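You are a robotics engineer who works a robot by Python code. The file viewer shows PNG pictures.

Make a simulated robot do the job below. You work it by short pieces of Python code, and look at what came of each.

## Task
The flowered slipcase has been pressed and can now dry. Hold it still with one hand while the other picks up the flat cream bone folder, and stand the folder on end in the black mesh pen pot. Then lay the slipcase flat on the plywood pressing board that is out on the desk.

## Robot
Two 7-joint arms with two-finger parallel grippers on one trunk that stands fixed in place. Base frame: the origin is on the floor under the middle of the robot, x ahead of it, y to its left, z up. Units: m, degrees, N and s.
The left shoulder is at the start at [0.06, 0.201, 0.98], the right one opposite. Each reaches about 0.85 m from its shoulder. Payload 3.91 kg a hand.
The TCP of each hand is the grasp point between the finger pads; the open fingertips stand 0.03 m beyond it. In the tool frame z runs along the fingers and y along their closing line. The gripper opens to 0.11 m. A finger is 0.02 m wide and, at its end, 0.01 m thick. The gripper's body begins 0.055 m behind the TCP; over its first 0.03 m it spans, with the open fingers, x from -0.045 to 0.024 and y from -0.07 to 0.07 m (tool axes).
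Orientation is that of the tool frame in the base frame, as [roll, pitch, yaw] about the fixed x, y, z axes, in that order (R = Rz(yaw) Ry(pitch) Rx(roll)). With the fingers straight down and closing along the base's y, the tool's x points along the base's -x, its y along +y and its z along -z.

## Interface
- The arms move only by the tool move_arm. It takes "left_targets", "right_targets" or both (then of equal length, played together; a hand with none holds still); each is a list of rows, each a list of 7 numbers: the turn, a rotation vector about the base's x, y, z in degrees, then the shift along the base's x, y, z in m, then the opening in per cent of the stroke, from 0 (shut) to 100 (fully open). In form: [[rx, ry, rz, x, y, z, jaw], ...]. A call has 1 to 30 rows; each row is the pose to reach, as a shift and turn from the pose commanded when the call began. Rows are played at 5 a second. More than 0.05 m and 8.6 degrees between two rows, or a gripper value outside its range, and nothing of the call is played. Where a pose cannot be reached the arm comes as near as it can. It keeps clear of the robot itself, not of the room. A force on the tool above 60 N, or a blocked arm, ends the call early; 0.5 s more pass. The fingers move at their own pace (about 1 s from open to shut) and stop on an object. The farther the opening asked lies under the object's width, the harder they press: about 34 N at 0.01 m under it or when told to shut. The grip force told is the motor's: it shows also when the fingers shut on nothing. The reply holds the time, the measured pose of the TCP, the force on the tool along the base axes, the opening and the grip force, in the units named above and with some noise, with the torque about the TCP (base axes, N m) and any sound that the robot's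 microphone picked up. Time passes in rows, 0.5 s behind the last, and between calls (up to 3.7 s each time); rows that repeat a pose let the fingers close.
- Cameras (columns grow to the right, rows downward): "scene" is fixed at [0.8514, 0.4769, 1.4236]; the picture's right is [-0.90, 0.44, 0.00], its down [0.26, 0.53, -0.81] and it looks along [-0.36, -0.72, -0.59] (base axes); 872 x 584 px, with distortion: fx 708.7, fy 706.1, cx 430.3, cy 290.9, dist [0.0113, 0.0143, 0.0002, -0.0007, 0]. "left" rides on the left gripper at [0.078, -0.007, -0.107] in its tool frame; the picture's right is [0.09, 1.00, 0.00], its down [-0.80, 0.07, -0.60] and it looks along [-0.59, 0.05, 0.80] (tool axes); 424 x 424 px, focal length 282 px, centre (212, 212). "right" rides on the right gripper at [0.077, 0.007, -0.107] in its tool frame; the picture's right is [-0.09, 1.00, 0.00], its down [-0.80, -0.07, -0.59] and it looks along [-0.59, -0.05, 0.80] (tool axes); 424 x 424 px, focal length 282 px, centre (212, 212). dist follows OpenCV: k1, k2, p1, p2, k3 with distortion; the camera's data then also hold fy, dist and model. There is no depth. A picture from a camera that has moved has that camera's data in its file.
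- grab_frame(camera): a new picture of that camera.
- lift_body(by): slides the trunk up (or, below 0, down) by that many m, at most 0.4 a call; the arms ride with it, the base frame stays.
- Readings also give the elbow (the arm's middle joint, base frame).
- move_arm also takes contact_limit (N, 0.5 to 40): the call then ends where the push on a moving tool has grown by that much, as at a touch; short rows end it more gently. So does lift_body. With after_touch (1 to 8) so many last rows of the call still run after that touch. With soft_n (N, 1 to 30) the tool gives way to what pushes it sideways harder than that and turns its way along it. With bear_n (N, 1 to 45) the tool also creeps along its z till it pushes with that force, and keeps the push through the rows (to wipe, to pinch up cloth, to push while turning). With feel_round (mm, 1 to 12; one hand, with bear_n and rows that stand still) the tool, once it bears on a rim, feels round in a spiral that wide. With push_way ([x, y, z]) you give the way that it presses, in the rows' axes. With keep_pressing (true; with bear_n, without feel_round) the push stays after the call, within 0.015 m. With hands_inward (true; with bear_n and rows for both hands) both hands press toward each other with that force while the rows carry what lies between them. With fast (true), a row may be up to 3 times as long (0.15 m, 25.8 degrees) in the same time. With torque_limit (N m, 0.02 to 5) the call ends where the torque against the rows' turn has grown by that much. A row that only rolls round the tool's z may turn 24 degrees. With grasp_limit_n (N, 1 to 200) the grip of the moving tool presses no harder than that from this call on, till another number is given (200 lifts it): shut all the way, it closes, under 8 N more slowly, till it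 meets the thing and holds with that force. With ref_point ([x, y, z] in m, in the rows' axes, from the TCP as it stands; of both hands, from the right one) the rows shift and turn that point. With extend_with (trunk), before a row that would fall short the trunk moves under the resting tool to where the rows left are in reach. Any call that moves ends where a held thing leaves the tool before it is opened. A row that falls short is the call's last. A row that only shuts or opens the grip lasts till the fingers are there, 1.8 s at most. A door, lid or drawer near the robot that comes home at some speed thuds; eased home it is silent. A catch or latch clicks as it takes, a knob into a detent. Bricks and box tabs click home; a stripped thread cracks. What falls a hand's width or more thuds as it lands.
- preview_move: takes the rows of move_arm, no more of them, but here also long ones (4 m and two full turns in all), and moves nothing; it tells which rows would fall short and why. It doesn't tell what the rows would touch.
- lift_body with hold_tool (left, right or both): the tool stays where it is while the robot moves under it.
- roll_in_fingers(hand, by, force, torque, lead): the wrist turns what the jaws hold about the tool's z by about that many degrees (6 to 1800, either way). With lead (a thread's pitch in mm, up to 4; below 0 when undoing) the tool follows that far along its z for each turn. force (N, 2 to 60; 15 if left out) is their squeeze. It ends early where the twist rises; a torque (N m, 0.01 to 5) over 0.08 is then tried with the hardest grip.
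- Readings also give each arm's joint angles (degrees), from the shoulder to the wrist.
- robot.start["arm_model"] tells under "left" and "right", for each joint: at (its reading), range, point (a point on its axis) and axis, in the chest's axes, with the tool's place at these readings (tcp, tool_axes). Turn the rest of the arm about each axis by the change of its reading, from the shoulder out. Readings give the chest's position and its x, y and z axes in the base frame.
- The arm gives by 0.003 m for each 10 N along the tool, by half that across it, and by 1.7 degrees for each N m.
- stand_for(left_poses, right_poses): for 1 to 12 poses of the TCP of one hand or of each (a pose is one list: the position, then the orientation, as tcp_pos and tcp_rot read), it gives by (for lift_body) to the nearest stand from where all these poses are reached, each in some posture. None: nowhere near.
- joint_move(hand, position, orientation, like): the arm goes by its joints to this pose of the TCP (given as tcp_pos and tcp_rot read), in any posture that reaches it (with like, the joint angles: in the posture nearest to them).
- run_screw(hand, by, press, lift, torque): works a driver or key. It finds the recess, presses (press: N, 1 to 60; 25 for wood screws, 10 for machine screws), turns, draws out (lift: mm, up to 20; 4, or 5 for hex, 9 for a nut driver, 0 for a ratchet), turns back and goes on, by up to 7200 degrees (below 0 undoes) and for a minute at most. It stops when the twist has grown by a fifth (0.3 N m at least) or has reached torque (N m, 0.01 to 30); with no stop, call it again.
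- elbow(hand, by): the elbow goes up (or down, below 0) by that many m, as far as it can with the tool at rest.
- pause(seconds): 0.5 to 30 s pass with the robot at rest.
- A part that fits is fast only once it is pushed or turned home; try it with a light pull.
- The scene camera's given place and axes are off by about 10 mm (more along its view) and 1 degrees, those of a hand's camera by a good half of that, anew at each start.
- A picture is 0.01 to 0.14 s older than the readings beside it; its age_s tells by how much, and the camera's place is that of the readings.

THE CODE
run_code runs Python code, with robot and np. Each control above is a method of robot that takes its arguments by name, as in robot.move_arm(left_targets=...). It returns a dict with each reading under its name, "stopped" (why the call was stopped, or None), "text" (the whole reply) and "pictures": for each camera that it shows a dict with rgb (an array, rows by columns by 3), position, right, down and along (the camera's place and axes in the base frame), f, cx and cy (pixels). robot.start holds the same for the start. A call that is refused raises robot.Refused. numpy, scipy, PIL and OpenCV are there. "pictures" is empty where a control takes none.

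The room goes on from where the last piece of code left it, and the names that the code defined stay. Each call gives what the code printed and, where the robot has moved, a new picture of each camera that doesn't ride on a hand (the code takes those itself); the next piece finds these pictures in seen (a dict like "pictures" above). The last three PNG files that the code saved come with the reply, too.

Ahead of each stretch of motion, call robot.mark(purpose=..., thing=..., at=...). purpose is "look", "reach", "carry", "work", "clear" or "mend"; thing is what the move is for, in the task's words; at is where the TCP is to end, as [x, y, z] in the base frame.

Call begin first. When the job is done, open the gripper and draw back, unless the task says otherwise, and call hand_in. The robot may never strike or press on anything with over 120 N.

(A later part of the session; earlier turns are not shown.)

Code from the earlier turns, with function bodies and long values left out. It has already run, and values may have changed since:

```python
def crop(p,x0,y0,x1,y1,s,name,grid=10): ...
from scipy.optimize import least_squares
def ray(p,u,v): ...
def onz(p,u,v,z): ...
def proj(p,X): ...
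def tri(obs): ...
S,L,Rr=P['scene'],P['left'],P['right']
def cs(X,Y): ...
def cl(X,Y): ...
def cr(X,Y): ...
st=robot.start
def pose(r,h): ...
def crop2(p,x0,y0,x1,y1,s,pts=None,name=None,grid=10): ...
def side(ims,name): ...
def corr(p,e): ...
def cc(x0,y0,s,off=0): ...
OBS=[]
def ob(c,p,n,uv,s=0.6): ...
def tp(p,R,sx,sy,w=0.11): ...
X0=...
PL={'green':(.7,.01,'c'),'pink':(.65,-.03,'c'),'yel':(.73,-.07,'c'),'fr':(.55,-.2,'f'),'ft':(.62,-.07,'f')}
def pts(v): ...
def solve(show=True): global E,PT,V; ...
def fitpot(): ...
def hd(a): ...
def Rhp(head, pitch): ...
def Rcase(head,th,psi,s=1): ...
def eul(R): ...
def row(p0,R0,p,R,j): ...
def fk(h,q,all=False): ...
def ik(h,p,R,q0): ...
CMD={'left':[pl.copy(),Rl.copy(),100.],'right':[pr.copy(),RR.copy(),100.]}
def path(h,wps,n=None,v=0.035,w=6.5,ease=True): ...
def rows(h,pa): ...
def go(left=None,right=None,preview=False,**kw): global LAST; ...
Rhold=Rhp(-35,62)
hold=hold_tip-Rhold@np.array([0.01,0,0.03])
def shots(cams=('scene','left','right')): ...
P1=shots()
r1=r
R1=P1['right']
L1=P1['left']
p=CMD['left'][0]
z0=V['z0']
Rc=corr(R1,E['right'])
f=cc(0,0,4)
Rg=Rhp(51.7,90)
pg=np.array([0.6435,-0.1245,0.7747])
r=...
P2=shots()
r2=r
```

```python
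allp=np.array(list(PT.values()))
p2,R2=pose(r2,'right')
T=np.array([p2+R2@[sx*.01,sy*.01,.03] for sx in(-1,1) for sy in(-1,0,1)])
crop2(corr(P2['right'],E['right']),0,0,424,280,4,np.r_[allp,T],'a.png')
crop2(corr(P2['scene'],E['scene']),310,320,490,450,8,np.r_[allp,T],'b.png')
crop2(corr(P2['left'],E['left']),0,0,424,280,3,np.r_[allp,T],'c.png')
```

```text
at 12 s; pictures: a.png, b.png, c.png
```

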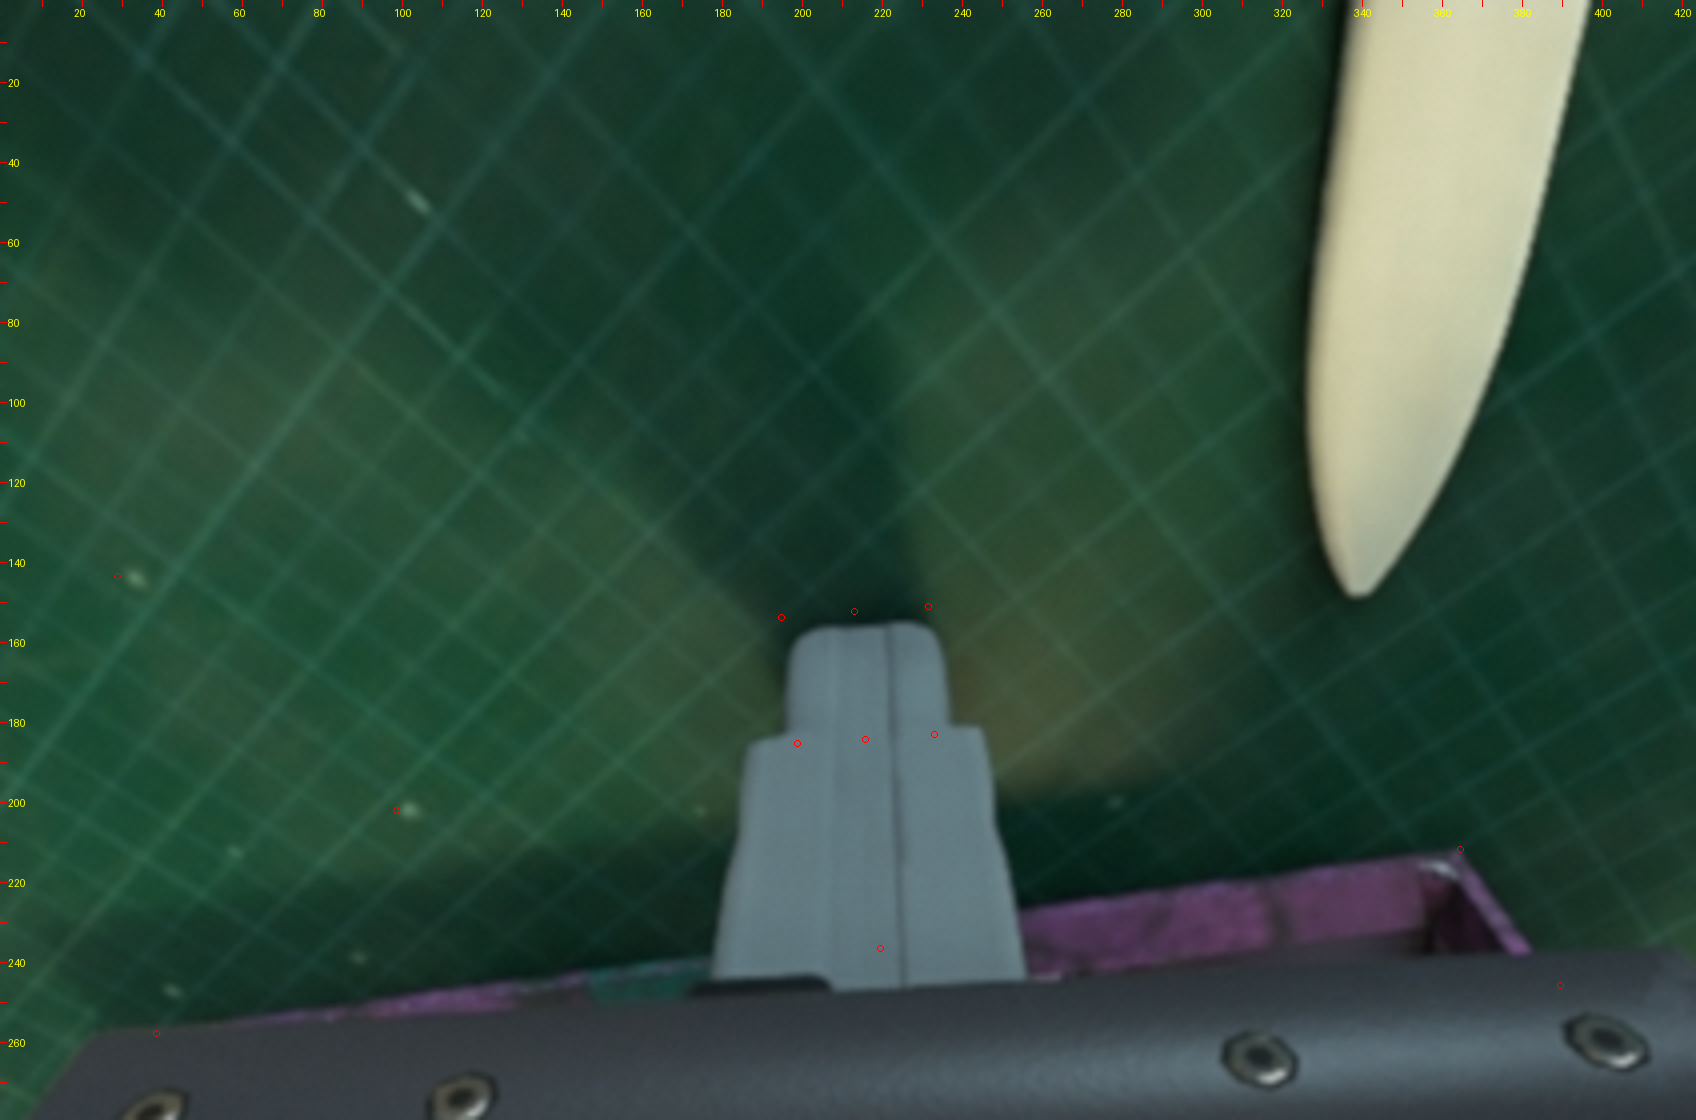

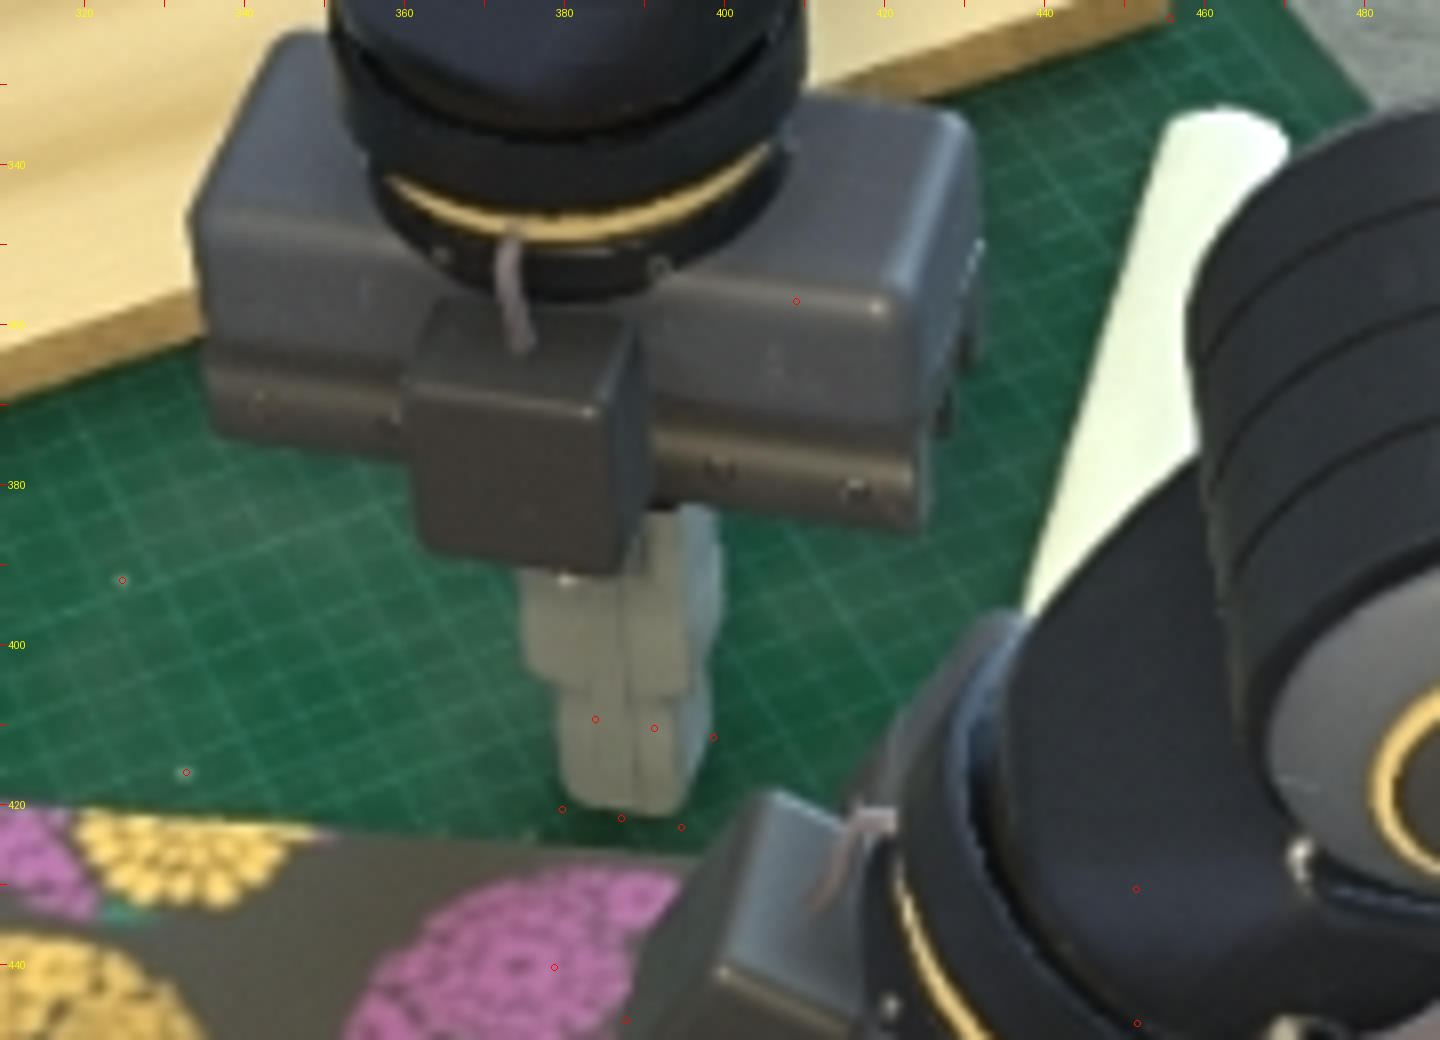

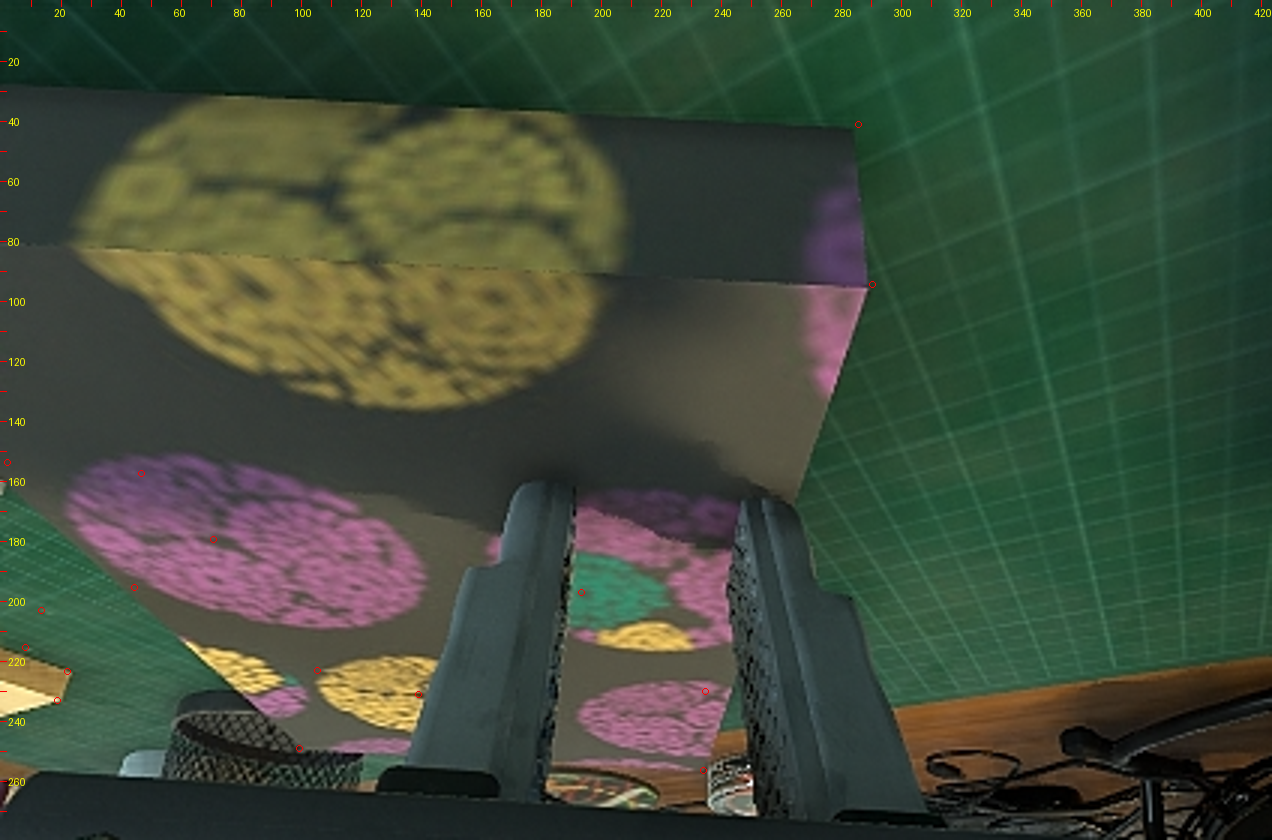

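```python
f=cc(0,0,4);R2p=P2['right']
ob('right',R2p,'k1',f(409,810));ob('right',R2p,'k2',f(135,578));ob('right',R2p,'Ab',f(1460,850))
PL['k4']=(.63,-.21,'m');ob('right',R2p,'k4',f(418,202));ob('right',R1,'k4',f(532,200))
PL['k5']=(.73,-.17,'m');ob('right',R2p,'k5',f(235,853));ob('right',R1,'k5',f(357,713))
PL['k6']=(.77,-.16,'m');ob('right',R2p,'k6',f(172,991));ob('right',R1,'k6',f(296,834))
PL['k7']=(.68,-.13,'m');ob('right',R2p,'k7',f(700,811));ob('right',R1,'k7',f(726,680))
g=cc(0,0,3);ob('left',P2['left'],'Ct',g(867,288),1);ob('left',P2['left'],'Cb',g(854,128),1)
# fingertip points as functions of a free finger length
FT={}
def ftip(c,p,r,h,sx,sy,uv,s=0.7):
    k='T%d'%len(FT);FT[k]=(*pose(r,h),sx,sy*r[h+'_width']/2);ob(c,p,k,uv,s)
old=[o for o in OBS if not isinstance(o[2],str)];OBS[:]=[o for o in OBS if isinstance(o[2],str)]
spec=[('left',1,-1),('left',-1,-1),('left',1,1),('left',-1,1),('right',1,-1),('right',-1,-1),('right',1,1),('right',-1,1),('right',-1,-1),('right',1,-1),('right',-1,1),('left',-1,-1),('left',1,-1),('left',-1,1)]
for o,(h,sx,sy) in zip(old,spec): ftip(o[0],o[1],st,h,sx,sy,o[3:5],o[5])
ftip('right',R2p,r2,'right',1,0,f(860,626));ftip('right',R1,r1,'right',1,-1,f(682,641));ftip('right',R1,r1,'right',1,1,f(1047,614));ftip('right',R1,r1,'right',-1,-1,f(707,762))
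ftip('scene',P2['scene'],r2,'right',-1,0,cc(310,320,8)(619,810))
X0['fl']=0.03;X0['fw']=0.01
pts_old=pts
def pts(v):
    o=pts_old(v)
    for k,(p,R,sx,y) in FT.items(): o[k]=p+R@np.array([sx*v['fw'],y,v['fl']])
    return o
solve();POT=fitpot();z0=V['z0']
Rc=corr(R2p,E['right']);Sc=corr(S,E['scene'])
for a,b in [((1343,20),(1591,3)),((1322,215),(1546,200)),((1305,400),(1490,385))]:
    A=onz(Rc,*f(*a),z0+0.003);B=onz(Rc,*f(*b),z0+0.004);print((A+B)/2,np.linalg.norm(A-B))
print('tip',onz(Rc,*f(1356,598),z0+0.003),'round centre',onz(Sc,*cc(310,320,8)(1224,153),z0+0.0035))
```

```text
rms 0.8051824139896956
{'scene': array([-0.0011, -0.0044, -0.0101, -0.0138, -0.0245,  0.0103]), 'left': array([ 0.0001,  0.0007, -0.0024, -0.0088, -0.0076, -0.0038]), 'right': array([-0.0027,  0.0085, -0.0068,  0.0025,  0.0047, -0.0083])}
{'z0': (0.748, 0.0011), 'cx': (0.7275, 0.0004), 'cy': (-0.0362, 0.0004), 'cyaw': (1.0057, 0.0026), 'cL': (0.2214, 0.0006), 'cW': (0.1453, 0.0004), 'cH': (0.0306, 0.0004), 'bx': (0.61, 0.0007), 'by': (-0.3468, 0.0009), 'byaw': (0.0039, 0.003), 'bL': (0.26, 0.0007), 'bW': (0.1892, 0.001), 'bH': (0.0132, 0.0008), 'fH': (0.0063, 0.0015), 'fl': (0.0237, 0.0013), 'fw': (0.0097, 0.0001), 'greenx': (0.7259, 0.0008), 'greeny': (0.0047, 0.0008), 'pinkx': (0.6739, 0.0008), 'pinky': (-0.0499, 0.0009), 'yelx': (0.7582, 0.0008), 'yely': (-0.0757, 0.0009), 'frx': (0.5763, 0.001), 'fry': (-0.2088, 0.0011), 'ftx': (0.6729, 0.0007), 'fty': (-0.0868, 0.0007), 'k1x': (0.7096, 0.0005), 'k1y': (-0.1546, 0.0004), 'k2x': (0.7046, 0.0006), 'k2y': (-0.2009, 0.0004), 'k3x': (0.7197, 0.0006), 'k3y': (-0.2439, 0.0005), 'k4x': (0.6399, 0.0004), 'k4y': (-0.2004, 0.0004), 'k5x': (0.7364, 0.0007), 'k5y': (-0.1685, 0.0005), 'k6x': (0.7714, 0.0008), 'k6y': (-0.1608, 0.0005), 'k7x': (0.677, 0.0005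), 'k7y': (-0.1242, 0.0004)}
big right k2 [1.7154 0.204 ]
big right k4 [1.9492 1.2869]
big right k5 [1.2519 0.1449]
big right T4 [1.4265 0.2938]
big right T14 [-0.5864 -2.7696]
pot [ 0.8152 -0.2276  0.0408  0.0952  0.0408] 0.0011801558225512862
[ 0.5488 -0.1382  0.7515] 0.02372685758813113
[ 0.559  -0.1245  0.7515] 0.02333480477518785
[ 0.5709 -0.1096  0.7515] 0.020947870204081873
tip [ 0.5869 -0.0891  0.751 ] round centre [ 0.49   -0.211   0.7515]
at 12 s; pictures: none, as the robot has not moved
```

```python
CMD['right'][0]=np.array([0.6434,-0.1236,0.7724])
pg=np.array([0.5583,-0.1252,0.7715])
robot.mark(purpose='mend',thing='cream bone folder',at=[float(a) for a in pg])
r=go(right=path('right',[([0.632,-0.124,0.797],Rg,40),([0.575,-0.125,0.803],Rg,40),(pg+[0,0,0.016],Rg,38)],n=8))
CMD['right'][0]=np.array(r['right_tcp_pos'])
r=go(right=path('right',[(pg,Rg,38)],n=5),contact_limit=3)
P3=shots();r3=r
crop2(corr(P3['right'],E['right']),0,0,424,280,3,None,'a.png')
```

```text
t: 14.0
left_tcp_pos: [0.6962, 0.0412, 0.8038]
left_tcp_rot: [-180.0, 28.3, 144.7]
left_wrist_force: [-0.8, -0.4, 6.2]
left_still pressing with: 6
left_ft_torque: [-0.06, 0.05, -0.01]
left_width: 0.0283
left_grasp_force: 0.1
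left_joint angles: [-7.6, 64.5, 5.6, 59.6, -19.5, 35.1, -16.3]
left_elbow: [0.3619, 0.2133, 1.1299]
right_tcp_pos: [0.558, -0.1261, 0.7892]
right_tcp_rot: [179.9, -0.3, -128.4]
right_wrist_force: [1.3, 0.8, 0.1]
right_ft_torque: [0.01, 0.01, 0.01]
right_width: 0.0438
right_grasp_force: 0.0
right_joint angles: [12.5, 59.8, 36.8, 78.5, -57.5, 67.5, -9.1]
right_elbow: [0.3469, -0.319, 1.1176]
right joints allow a turn about the tool's z of: [250.0, -170.0]
trunk travel left (down, up): [-0.423, 0.167]
chest position: [0.002, -0.0014, 0.9804]
chest axes: [[1.0, 0.0, -0.0024], [0.0, 1.0, 0.0003], [0.0024, -0.0003, 1.0]]
t: 15.2
left_tcp_pos: [0.6962, 0.0412, 0.8038]
left_tcp_rot: [-180.0, 28.3, 144.7]
left_wrist_force: [-1.0, -0.1, 5.5]
left_still pressing with: 6
left_ft_torque: [-0.05, 0.03, 0.01]
left_width: 0.0283
left_grasp_force: 0.1
left_joint angles: [-7.6, 64.5, 5.6, 59.6, -19.5, 35.0, -16.3]
left_elbow: [0.3619, 0.2133, 1.1299]
right_tcp_pos: [0.5601, -0.1258, 0.773]
right_tcp_rot: [179.8, -0.3, -128.4]
right_wrist_force: [0.0, -1.1, 1.5]
right_ft_torque: [0.01, -0.06, -0.04]
right_width: 0.0438
right_grasp_force: 0.2
right_joint angles: [12.5, 61.5, 35.7, 78.3, -58.3, 65.8, -8.9]
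right_elbow: [0.3503, -0.3175, 1.1059]
right joints allow a turn about the tool's z of: [250.0, -170.0]
trunk travel left (down, up): [-0.423, 0.167]
chest position: [0.002, -0.0014, 0.9805]
chest axes: [[1.0, 0.0, -0.0024], [0.0, 1.0, 0.0003], [0.0024, -0.0003, 1.0]]
at 15 s; pictures: scene, a.png
```

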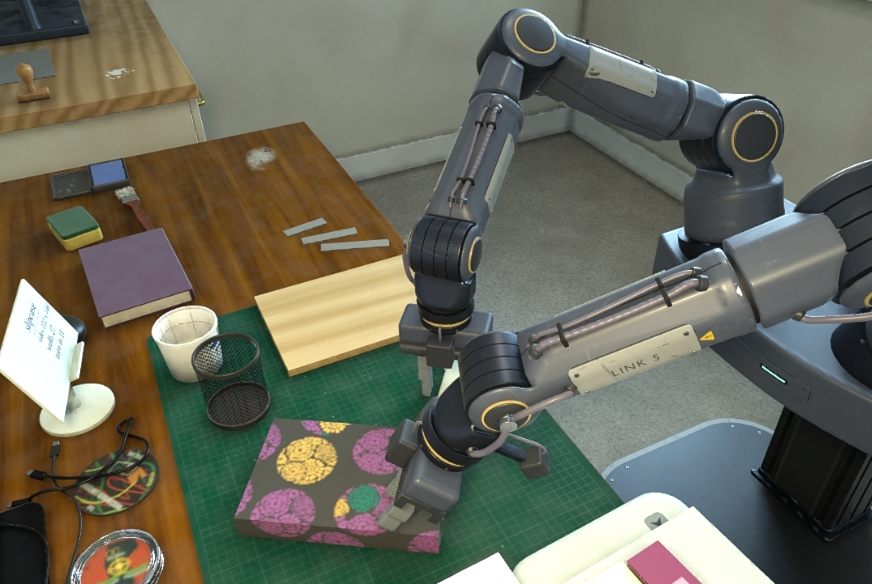

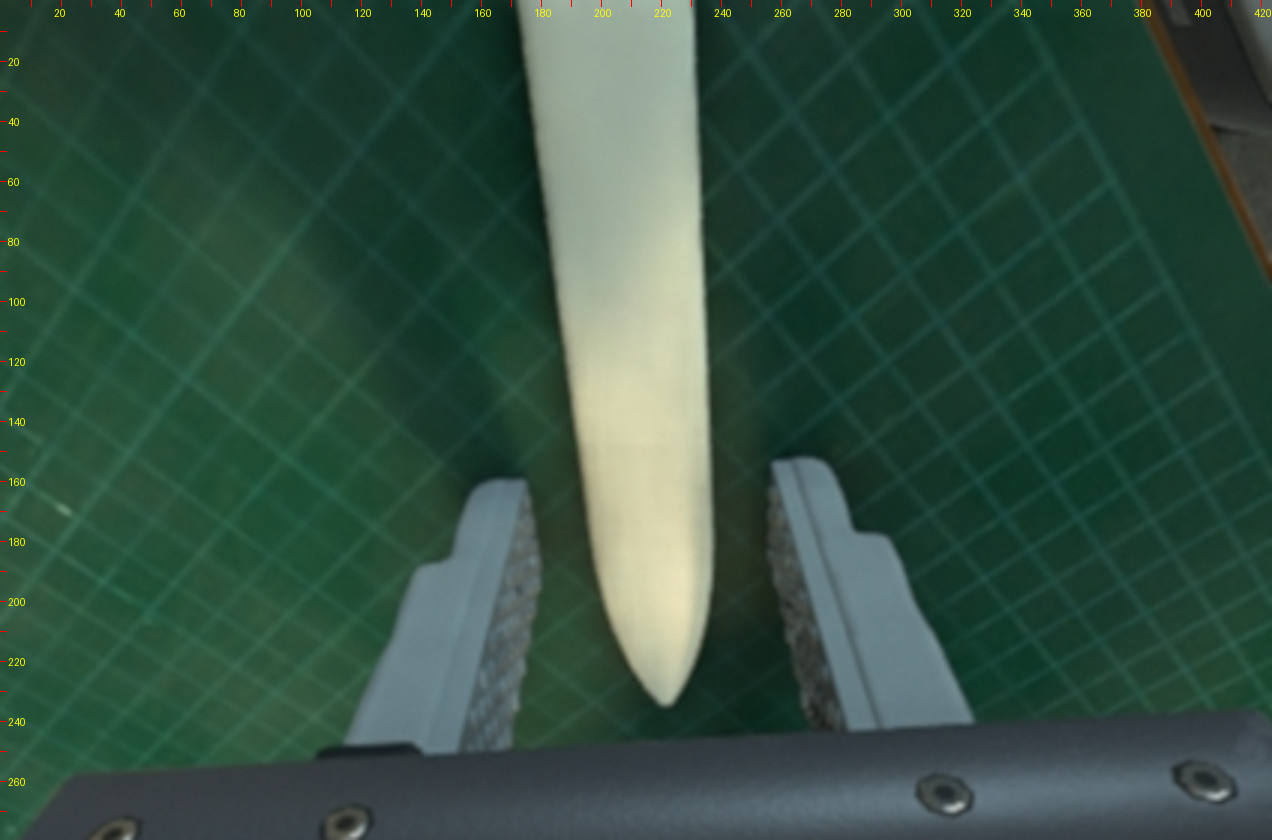

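```python
CMD['right'][0]=p=np.array(r['right_tcp_pos'])
robot.mark(purpose='reach',thing='cream bone folder',at=[0.560,-0.126,0.770])
r=go(right=[[p+[0,0,-d],Rg,33.] for d in (0.0015,0.003,0.004,0.005,0.006)],contact_limit=2.5)
zt=r['right_tcp_pos'][2]
r=go(right=[[CMD['right'][0],CMD['right'][1],0.]],grasp_limit_n=20)
P4=shots();r4=r
crop2(corr(P4['right'],E['right']),0,0,424,280,3,None,'a.png')
```

```text
t: 16.1
left_tcp_pos: [0.6962, 0.0412, 0.8038]
left_tcp_rot: [-180.0, 28.3, 144.7]
left_wrist_force: [-1.1, 0.0, 5.5]
left_still pressing with: 6
left_ft_torque: [-0.02, 0.04, -0.01]
left_width: 0.0283
left_grasp_force: 0.1
left_joint angles: [-7.6, 64.5, 5.6, 59.6, -19.5, 35.0, -16.3]
left_elbow: [0.3619, 0.2133, 1.1299]
right_tcp_pos: [0.56, -0.1255, 0.7731]
right_tcp_rot: [179.8, -0.3, -128.4]
right_wrist_force: [-0.1, -0.4, -0.6]
right_ft_torque: [-0.02, 0.01, 0.02]
right_width: 0.0365
right_grasp_force: 0.0
right_joint angles: [12.4, 61.4, 35.7, 78.3, -58.2, 65.9, -8.9]
right_elbow: [0.3503, -0.3175, 1.1059]
right joints allow a turn about the tool's z of: [250.0, -170.0]
trunk travel left (down, up): [-0.423, 0.167]
chest position: [0.002, -0.0014, 0.9804]
chest axes: [[1.0, 0.0, -0.0024], [0.0, 1.0, 0.0003], [0.0024, -0.0003, 1.0]]
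stopped in row 2 (right hand): the force on the tool changed by as much as was asked; the commanded pose now lies on the row's line, as far along as the tool got
t: 17.5
left_tcp_pos: [0.6963, 0.0412, 0.8038]
left_tcp_rot: [-180.0, 28.3, 144.7]
left_wrist_force: [-1.8, 1.2, 6.2]
left_mean force: [-1.26, 0.14, 5.5]
left_still pressing with: 6
left_ft_torque: [-0.01, -0.02, -0.02]
left_width: 0.0283
left_grasp_force: 0.0
left_joint angles: [-7.6, 64.5, 5.6, 59.6, -19.5, 35.0, -16.3]
left_elbow: [0.3619, 0.2133, 1.1299]
right_tcp_pos: [0.5603, -0.1256, 0.7732]
right_tcp_rot: [-179.9, -0.3, -128.3]
right_wrist_force: [-0.9, -1.0, -0.2]
right_mean force: [0.32, -0.12, 0.25]
right_ft_torque: [0.02, 0.01, -0.04]
right_width: 0.0219
right_grasp_force: 19.7
right_joint angles: [12.3, 61.4, 35.5, 78.4, -58.4, 65.7, -8.7]
right_elbow: [0.3501, -0.3164, 1.1114]
right joints allow a turn about the tool's z of: [250.0, -170.0]
trunk travel left (down, up): [-0.423, 0.167]
chest position: [0.002, -0.0014, 0.9804]
chest axes: [[1.0, 0.0, -0.0024], [0.0, 1.0, 0.0003], [0.0024, -0.0003, 1.0]]
at 18 s; pictures: scene, a.png
```

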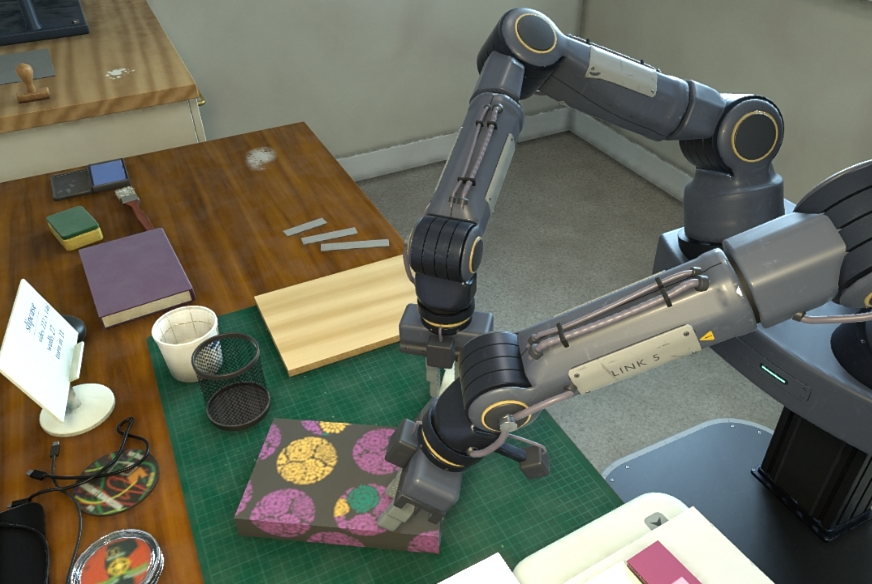

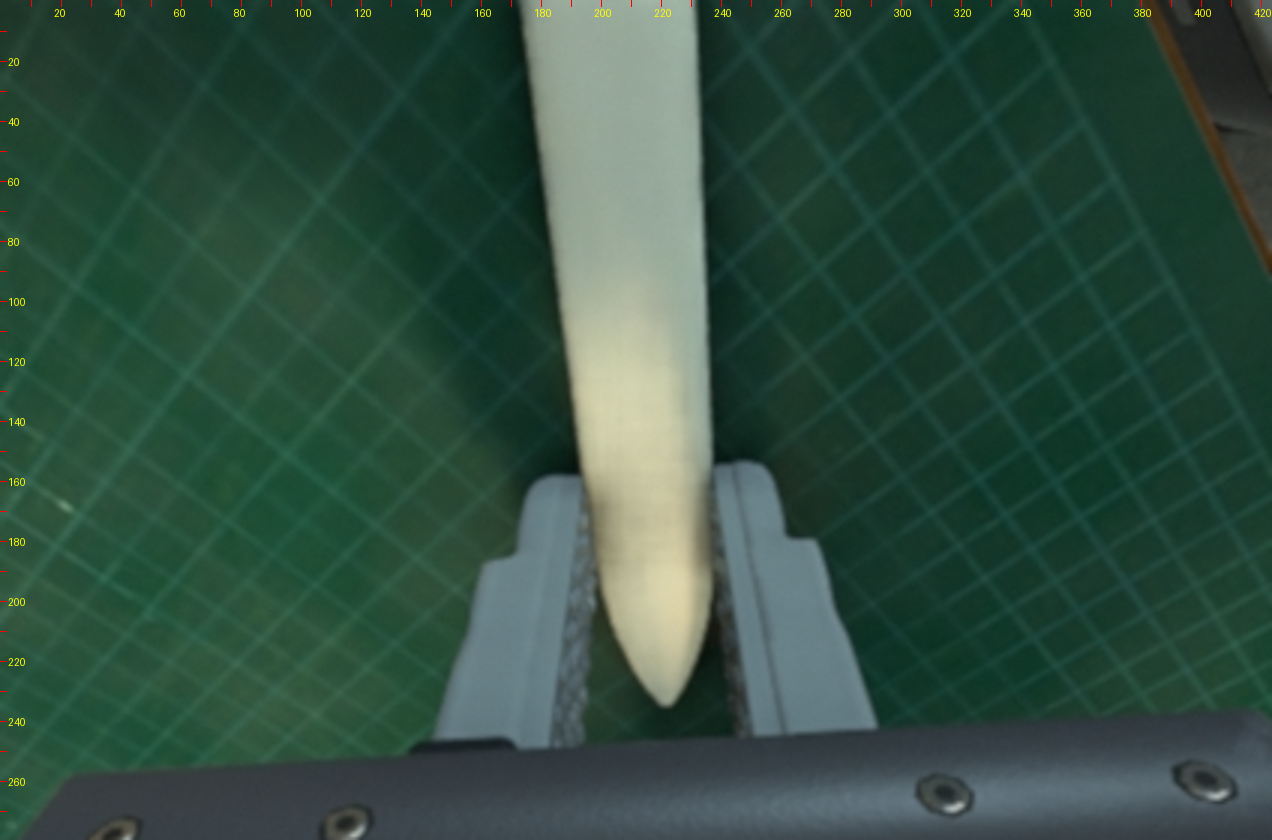

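```python
z0=0.7425
CMD['right'][:2]=pose(r4,'right')
pot=np.array([0.815,-0.228,z0]);END=np.array([0.122,0,0.028])
hp=5;Rp=Rhp(hp,13)
above=pot+[0,0,0.125]-Rp@END
pa=path('right',[([0.566,-0.132,0.83],Rhp(50,86),0),([0.665,-0.19,0.965],Rhp(25,46),0),(above,Rp,0)],v=0.03,w=5.5)
print(len(pa),above)
go(right=pa,preview=True)
q=np.array(r4['right_joint angles'])
for a in pa:
    q,e=ik('right',a[0],a[1],q);print(np.round(q),a[0]+a[1]@END)
```

```text
20 [ 0.8152 -0.228   0.9927]
every row is in reach
[ 13.  61.  36.  78. -58.  66. -10.] [ 0.4851 -0.2219  0.7566]
[ 13.  58.  38.  78. -56.  67. -10.] [ 0.4867 -0.2228  0.7772]
[ 15.  55.  40.  78. -54.  67. -11.] [ 0.4896 -0.2239  0.7963]
[ 16.  53.  41.  79. -53.  66. -11.] [ 0.4942 -0.2248  0.8101]
[ 18.  51.  43.  79. -52.  64. -10.] [ 0.5007 -0.2252  0.8219]
[ 20.  49.  45.  79. -51.  61. -10.] [ 0.5095 -0.2251  0.8318]
[ 22.  47.  46.  80. -50.  58.  -8.] [ 0.5207 -0.2243  0.8399]
[ 24.  45.  47.  80. -49.  53.  -7.] [ 0.5342 -0.2231  0.8466]
[ 26.  44.  48.  80. -49.  49.  -5.] [ 0.5499 -0.2217  0.852 ]
[ 27.  44.  48.  80. -50.  44.  -3.] [ 0.5676 -0.2203  0.8561]
[ 28.  43.  47.  80. -51.  39.   0.] [ 0.5867 -0.2193  0.8589]
[ 28.  43.  46.  80. -53.  34.   3.] [ 0.6067 -0.2188  0.8603]
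[ 27.  43.  44.  79. -55.  28.   7.] [ 0.6289 -0.2188  0.8613]
[ 25.  43.  40.  78. -58.  23.  11.] [ 0.6537 -0.219   0.8625]
[ 22.  44.  35.  77. -61.  17.  17.] [ 0.6809 -0.2196  0.8639]
[ 16.  44.  25.  74. -64.   9.  25.] [ 0.7103 -0.2207  0.8651]
[ 18.  48.  28.  71. -97.   9.  57.] [ 0.7415 -0.2223  0.8663]
[  23.   55.   41.   67. -120.   15.   70.] [ 0.7742 -0.2245  0.8671]
[  24.   60.   47.   63. -132.   18.   76.] [ 0.8013 -0.2267  0.8675]
[  24.   63.   49.   60. -138.   19.   78.] [ 0.815  -0.228   0.8675]
at 18 s; pictures: scene
```

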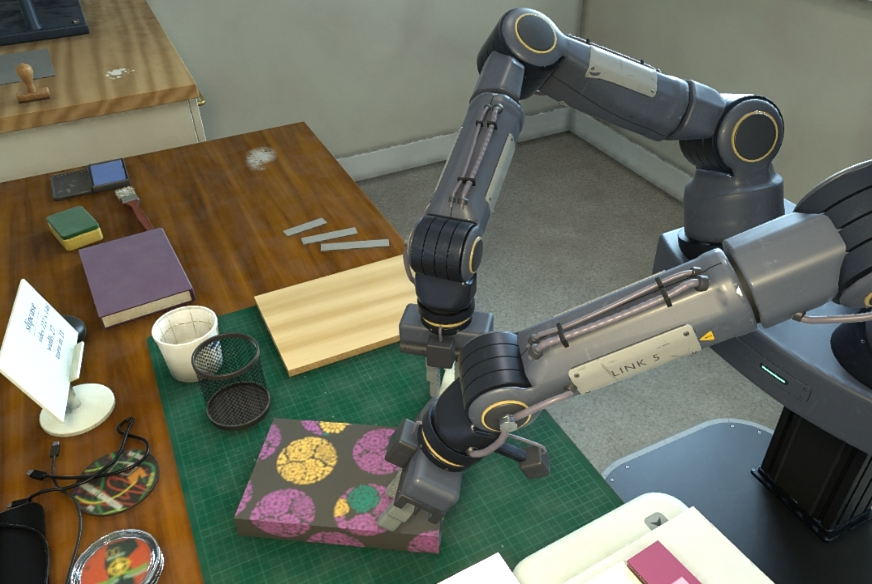

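```python
Sc=corr(S,E['scene']);f=cc(140,295,8)
top=[f(*a) for a in [(92,295),(130,205),(230,130),(330,97),(440,83),(540,100),(605,155),(622,215),(575,300),(470,370),(300,405),(170,385)]]
bot=[f(*a) for a in [(250,630),(300,682),(390,702),(460,695),(655,570)]]
s=least_squares(lambda x:[np.linalg.norm(onz(Sc,*a,V['z0']+x[3])[:2]-x[:2])-x[2] for a in top]+[np.linalg.norm(onz(Sc,*a,V['z0'])[:2]-x[:2])-x[4] for a in bot],[.84,-.33,.04,.09,.035]);CUP=s.x;print('cup',CUP)
hp=25;Rp=Rhp(hp,13)
above=pot+[0,0,0.125]-Rp@END-0.003*hd(hp)
pa=path('right',[([0.566,-0.132,0.83],Rhp(51,86),0),([0.665,-0.185,0.965],Rhp(38,46),0),(above,Rp,0)],v=0.03,w=5.5)
pin=pot+[0,0,0.004]-Rp@END+0.008*hd(hp)
more=[[pin,Rp,0],[pin-0.08*hd(hp)+[0,0,.02],Rp,50],[np.array([0.65,-0.14,z0+0.08]),Rcase(57.6,13,25,-1),100],[np.array([0.61,-0.405,z0+0.085]),Rcase(90,15,25,-1),0]]
go(right=pa+more,preview=True)
q=np.array(r4['right_joint angles'])
for a in pa+more:
    q,e=ik('right',a[0],a[1],q);print(np.round(q),round(e,1),a[0]+a[1]@END)
```

```text
cup [ 0.8499 -0.3369  0.0432  0.0738  0.0363]
every row is in reach
[ 13.  61.  36.  78. -58.  66. -10.] 0.0 [ 0.4853 -0.2222  0.7569]
[ 13.  58.  38.  78. -56.  67. -11.] 0.0 [ 0.4876 -0.2236  0.7778]
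[ 15.  55.  40.  78. -54.  67. -12.] 0.0 [ 0.4918 -0.2255  0.7975]
[ 17.  53.  42.  78. -53.  66. -13.] 0.0 [ 0.4986 -0.2274  0.8125]
[ 19.  51.  44.  78. -51.  64. -14.] 0.0 [ 0.5086 -0.2288  0.8251]
[ 22.  49.  47.  78. -50.  61. -15.] 0.0 [ 0.5216 -0.2295  0.8357]
[ 25.  48.  49.  78. -48.  58. -16.] 0.0 [ 0.5375 -0.2296  0.8443]
[ 27.  47.  51.  77. -47.  54. -17.] 0.0 [ 0.5559 -0.2291  0.8511]
[ 30.  47.  53.  76. -46.  49. -18.] 0.0 [ 0.5763 -0.2282  0.8561]
[ 32.  48.  55.  75. -46.  45. -18.] 0.0 [ 0.598  -0.2274  0.8593]
[ 33.  49.  56.  74. -45.  40. -19.] 0.0 [ 0.6204 -0.2269  0.8605]
[ 34.  51.  57.  73. -46.  36. -20.] 0.0 [ 0.6453 -0.2265  0.8616]
[ 35.  53.  58.  70. -46.  32. -21.] 0.0 [ 0.6729 -0.2263  0.863 ]
[ 35.  56.  59.  67. -46.  28. -22.] 0.0 [ 0.703  -0.2264  0.8645]
[ 34.  60.  61.  64. -47.  24. -25.] 0.0 [ 0.7353 -0.2268  0.8659]
[ 33.  64.  63.  59. -47.  21. -28.] 0.0 [ 0.7694 -0.2276  0.867 ]
[ 32.  68.  66.  54. -47.  18. -32.] 0.0 [ 0.7978 -0.2286  0.8674]
[ 31.  70.  68.  51. -47.  18. -34.] 0.0 [ 0.8123 -0.2293  0.8675]
[ 34.  86.  76.  47. -49.  15. -49.] 0.0 [ 0.8223 -0.2246  0.7465]
[ 47.  74.  67.  70. -45.   6. -41.] 0.0 [ 0.7497 -0.2584  0.7665]
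[  34.   63.   33.   95.  -51.  -30. -114.] 0.0 [ 0.7397 -0.2271  0.8284]
[  37.   68.  -12.   40. -113.  -93.  -39.] 0.0 [ 0.7324 -0.4303  0.8343]
at 18 s; pictures: scene
```

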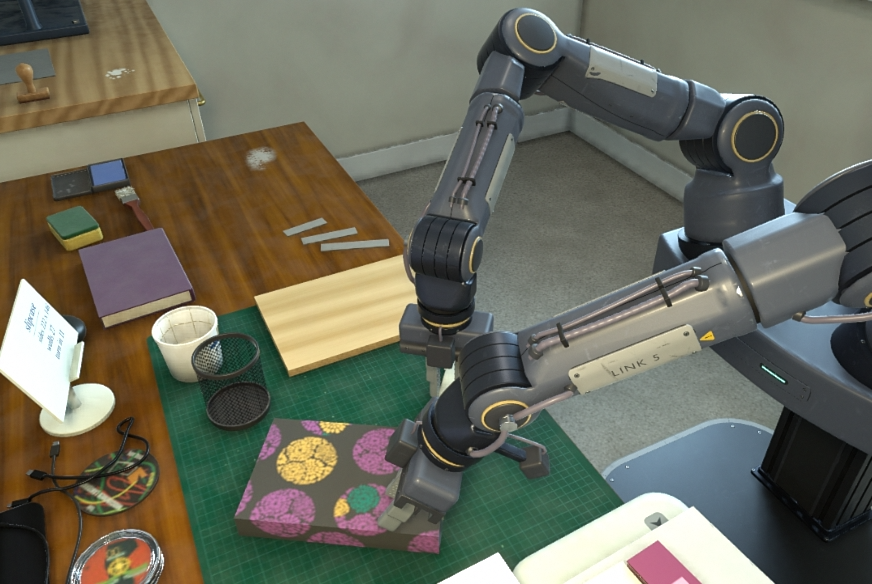

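```python
robot.mark(purpose='carry',thing='cream bone folder',at=[float(a) for a in pin])
r=go(right=pa)
P5=shots();r5=r
ang=np.linspace(0,2*np.pi,16,endpoint=False)
rim=np.c_[POT[0]+POT[2]*np.cos(ang),POT[1]+POT[2]*np.sin(ang),np.full(16,V['z0']+POT[3])]
p,R=pose(r,'right');FP=np.array([p+R@[0.122,0,0.022],p+R@[-0.045,0,0.022]])
crop2(corr(P5['right'],E['right']),0,0,424,280,3,np.r_[rim,FP],'a.png')
crop2(corr(P5['scene'],E['scene']),100,150,400,440,4,np.r_[rim,FP],'b.png')
```

```text
t: 21.6
left_tcp_pos: [0.6963, 0.0411, 0.8038]
left_tcp_rot: [179.9, 28.3, 144.6]
left_wrist_force: [-1.1, 0.5, 4.9]
left_still pressing with: 6
left_ft_torque: [-0.01, 0.0, -0.01]
left_width: 0.0283
left_grasp_force: 0.0
left_joint angles: [-7.6, 64.4, 5.5, 59.7, -19.5, 35.1, -16.3]
left_elbow: [0.3619, 0.2133, 1.1299]
right_tcp_pos: [0.8105, -0.2294, 0.9912]
right_tcp_rot: [-179.4, 77.0, -154.4]
right_wrist_force: [-0.3, 0.1, -0.3]
right_ft_torque: [0.03, 0.03, 0.03]
right_width: 0.022
right_grasp_force: 20.0
right_joint angles: [32.0, 69.0, 66.7, 53.2, -46.4, 16.4, -33.4]
right_elbow: [0.3266, -0.4009, 1.0373]
right joints allow a turn about the tool's z of: [280.0, -150.0]
trunk travel left (down, up): [-0.423, 0.167]
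chest position: [0.003, -0.0006, 0.9789]
chest axes: [[1.0, 0.0, -0.0027], [0.0, 1.0, 0.0007], [0.0027, -0.0007, 1.0]]
at 22 s; pictures: scene, a.png, b.png
```

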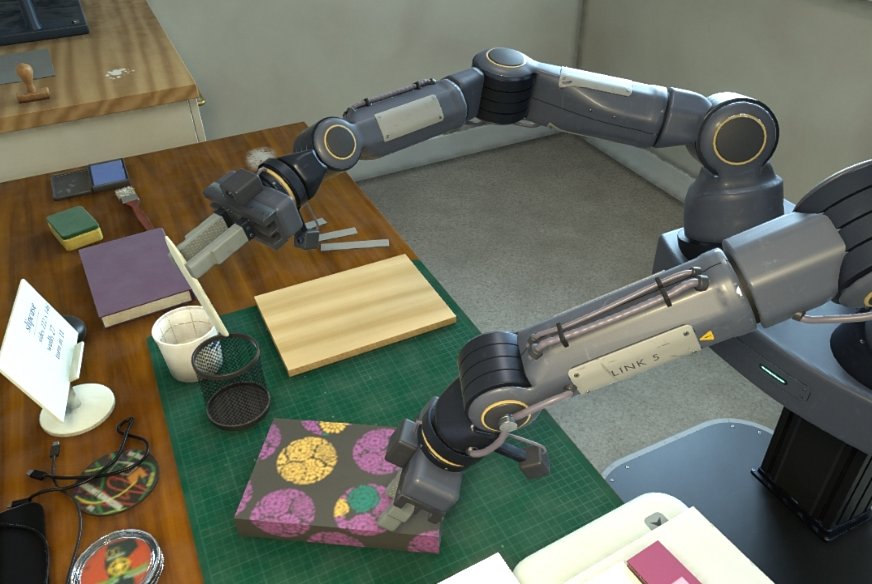

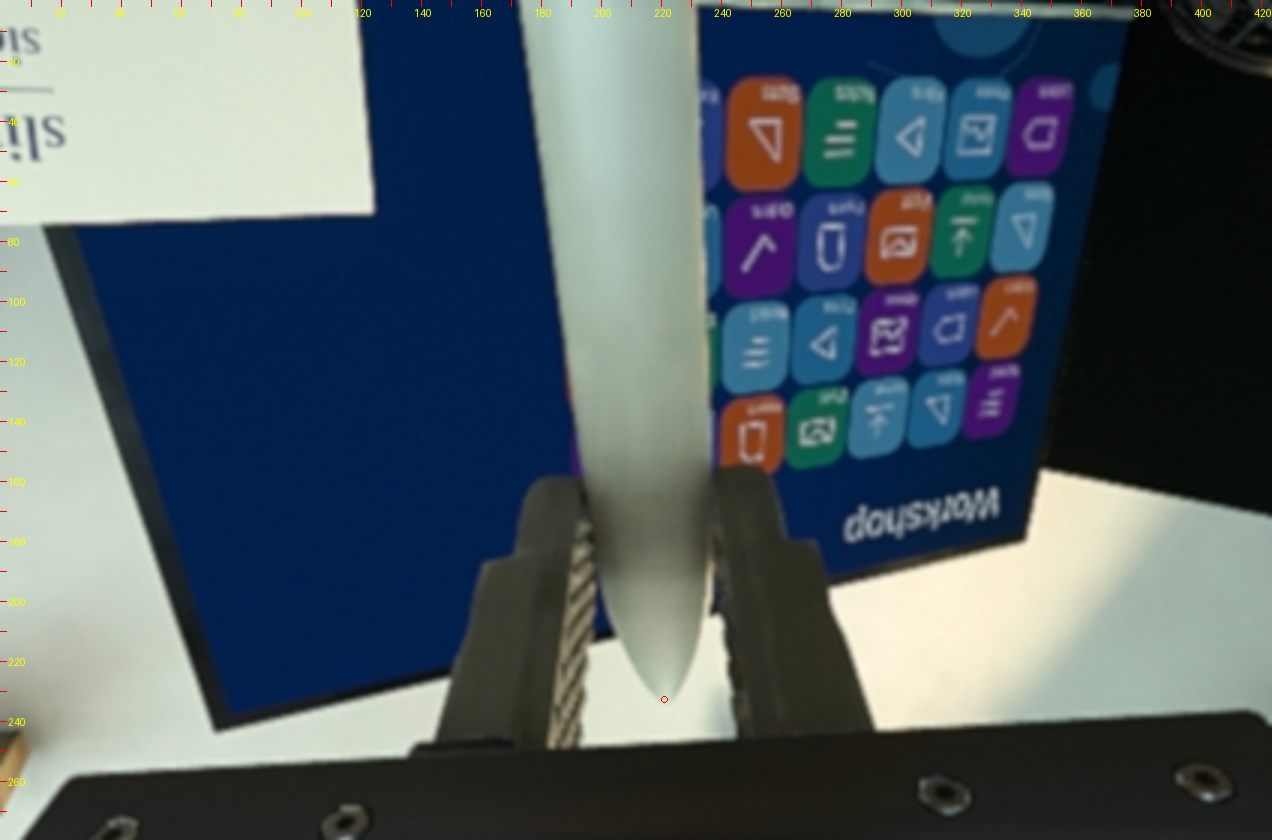

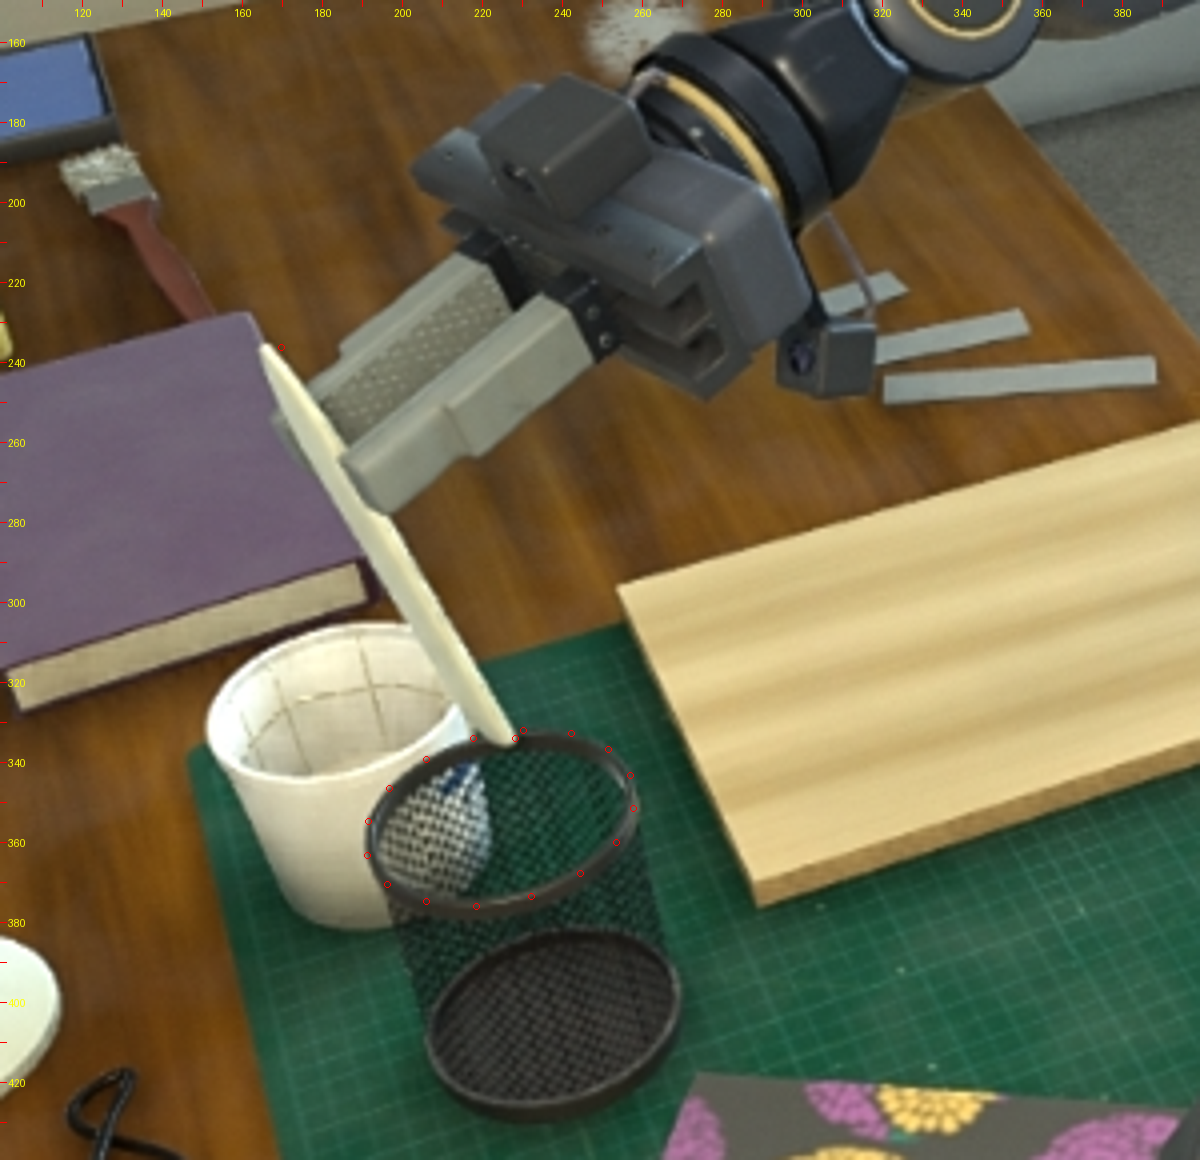

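```python
CMD['right'][0]=np.array(r['right_tcp_pos'])
pin=pot+[0,0,0.004]-Rp@END+0.006*hd(hp)
r=go(right=path('right',[(pin+[0,0,0.016],Rp,0)],n=7))
if not r['stopped']:
    CMD['right'][0]=np.array(r['right_tcp_pos'])
    r=go(right=[[pin+[0,0,d],Rp,0.] for d in (0.011,0.007,0.004,0.002,0,-0.002,-0.004,-0.006)],contact_limit=2.5)
P6=shots();r6=r
crop2(corr(P6['scene'],E['scene']),130,250,340,440,6,None,'b.png')
crop2(P6['left'],0,200,160,280,7,None,'a.png')
```

```text
t: 23.4
left_tcp_pos: [0.6963, 0.0411, 0.8038]
left_tcp_rot: [179.9, 28.3, 144.6]
left_wrist_force: [-0.5, 1.5, 5.1]
left_still pressing with: 6
left_ft_torque: [-0.01, 0.0, -0.01]
left_width: 0.0283
left_grasp_force: 0.0
left_joint angles: [-7.6, 64.4, 5.6, 59.7, -19.5, 35.1, -16.3]
left_elbow: [0.3608, 0.2162, 1.1318]
right_tcp_pos: [0.8212, -0.2272, 0.887]
right_tcp_rot: [-179.7, 77.0, -154.6]
right_wrist_force: [0.3, 0.1, 0.0]
right_ft_torque: [0.03, 0.02, 0.02]
right_width: 0.022
right_grasp_force: 19.3
right_joint angles: [34.1, 82.6, 72.1, 49.9, -47.5, 13.4, -46.3]
right_elbow: [0.3372, -0.3908, 0.9581]
right joints allow a turn about the tool's z of: [290.0, -140.0]
trunk travel left (down, up): [-0.423, 0.167]
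chest position: [0.003, -0.0005, 0.9789]
chest axes: [[1.0, 0.0, -0.0027], [0.0, 1.0, 0.0007], [0.0027, -0.0007, 1.0]]
t: 25.4
left_tcp_pos: [0.6963, 0.0411, 0.8038]
left_tcp_rot: [179.9, 28.4, 144.6]
left_wrist_force: [0.5, -0.5, 4.5]
left_still pressing with: 6
left_ft_torque: [-0.08, -0.02, 0.02]
left_width: 0.0283
left_grasp_force: 0.0
left_joint angles: [-7.6, 64.3, 5.6, 59.9, -19.5, 34.8, -16.3]
left_elbow: [0.3608, 0.2162, 1.1318]
right_tcp_pos: [0.8208, -0.2244, 0.8729]
right_tcp_rot: [-179.5, 77.0, -154.5]
right_wrist_force: [0.8, -0.2, 1.2]
right_ft_torque: [0.02, -0.05, 0.01]
right_width: 0.022
right_grasp_force: 20.4
right_joint angles: [34.4, 84.6, 72.9, 49.7, -47.6, 12.7, -48.2]
right_elbow: [0.3393, -0.3916, 0.9441]
right joints allow a turn about the tool's z of: [300.0, -130.0]
trunk travel left (down, up): [-0.423, 0.167]
chest position: [0.0031, -0.0005, 0.9789]
chest axes: [[1.0, 0.0, -0.0027], [0.0, 1.0, 0.0007], [0.0027, -0.0007, 1.0]]
stopped in row 8 (right hand): the force on the tool changed by as much as was asked; the commanded pose now lies on the row's line, as far along as the tool got
at 25 s; pictures: scene, b.png, a.png
```

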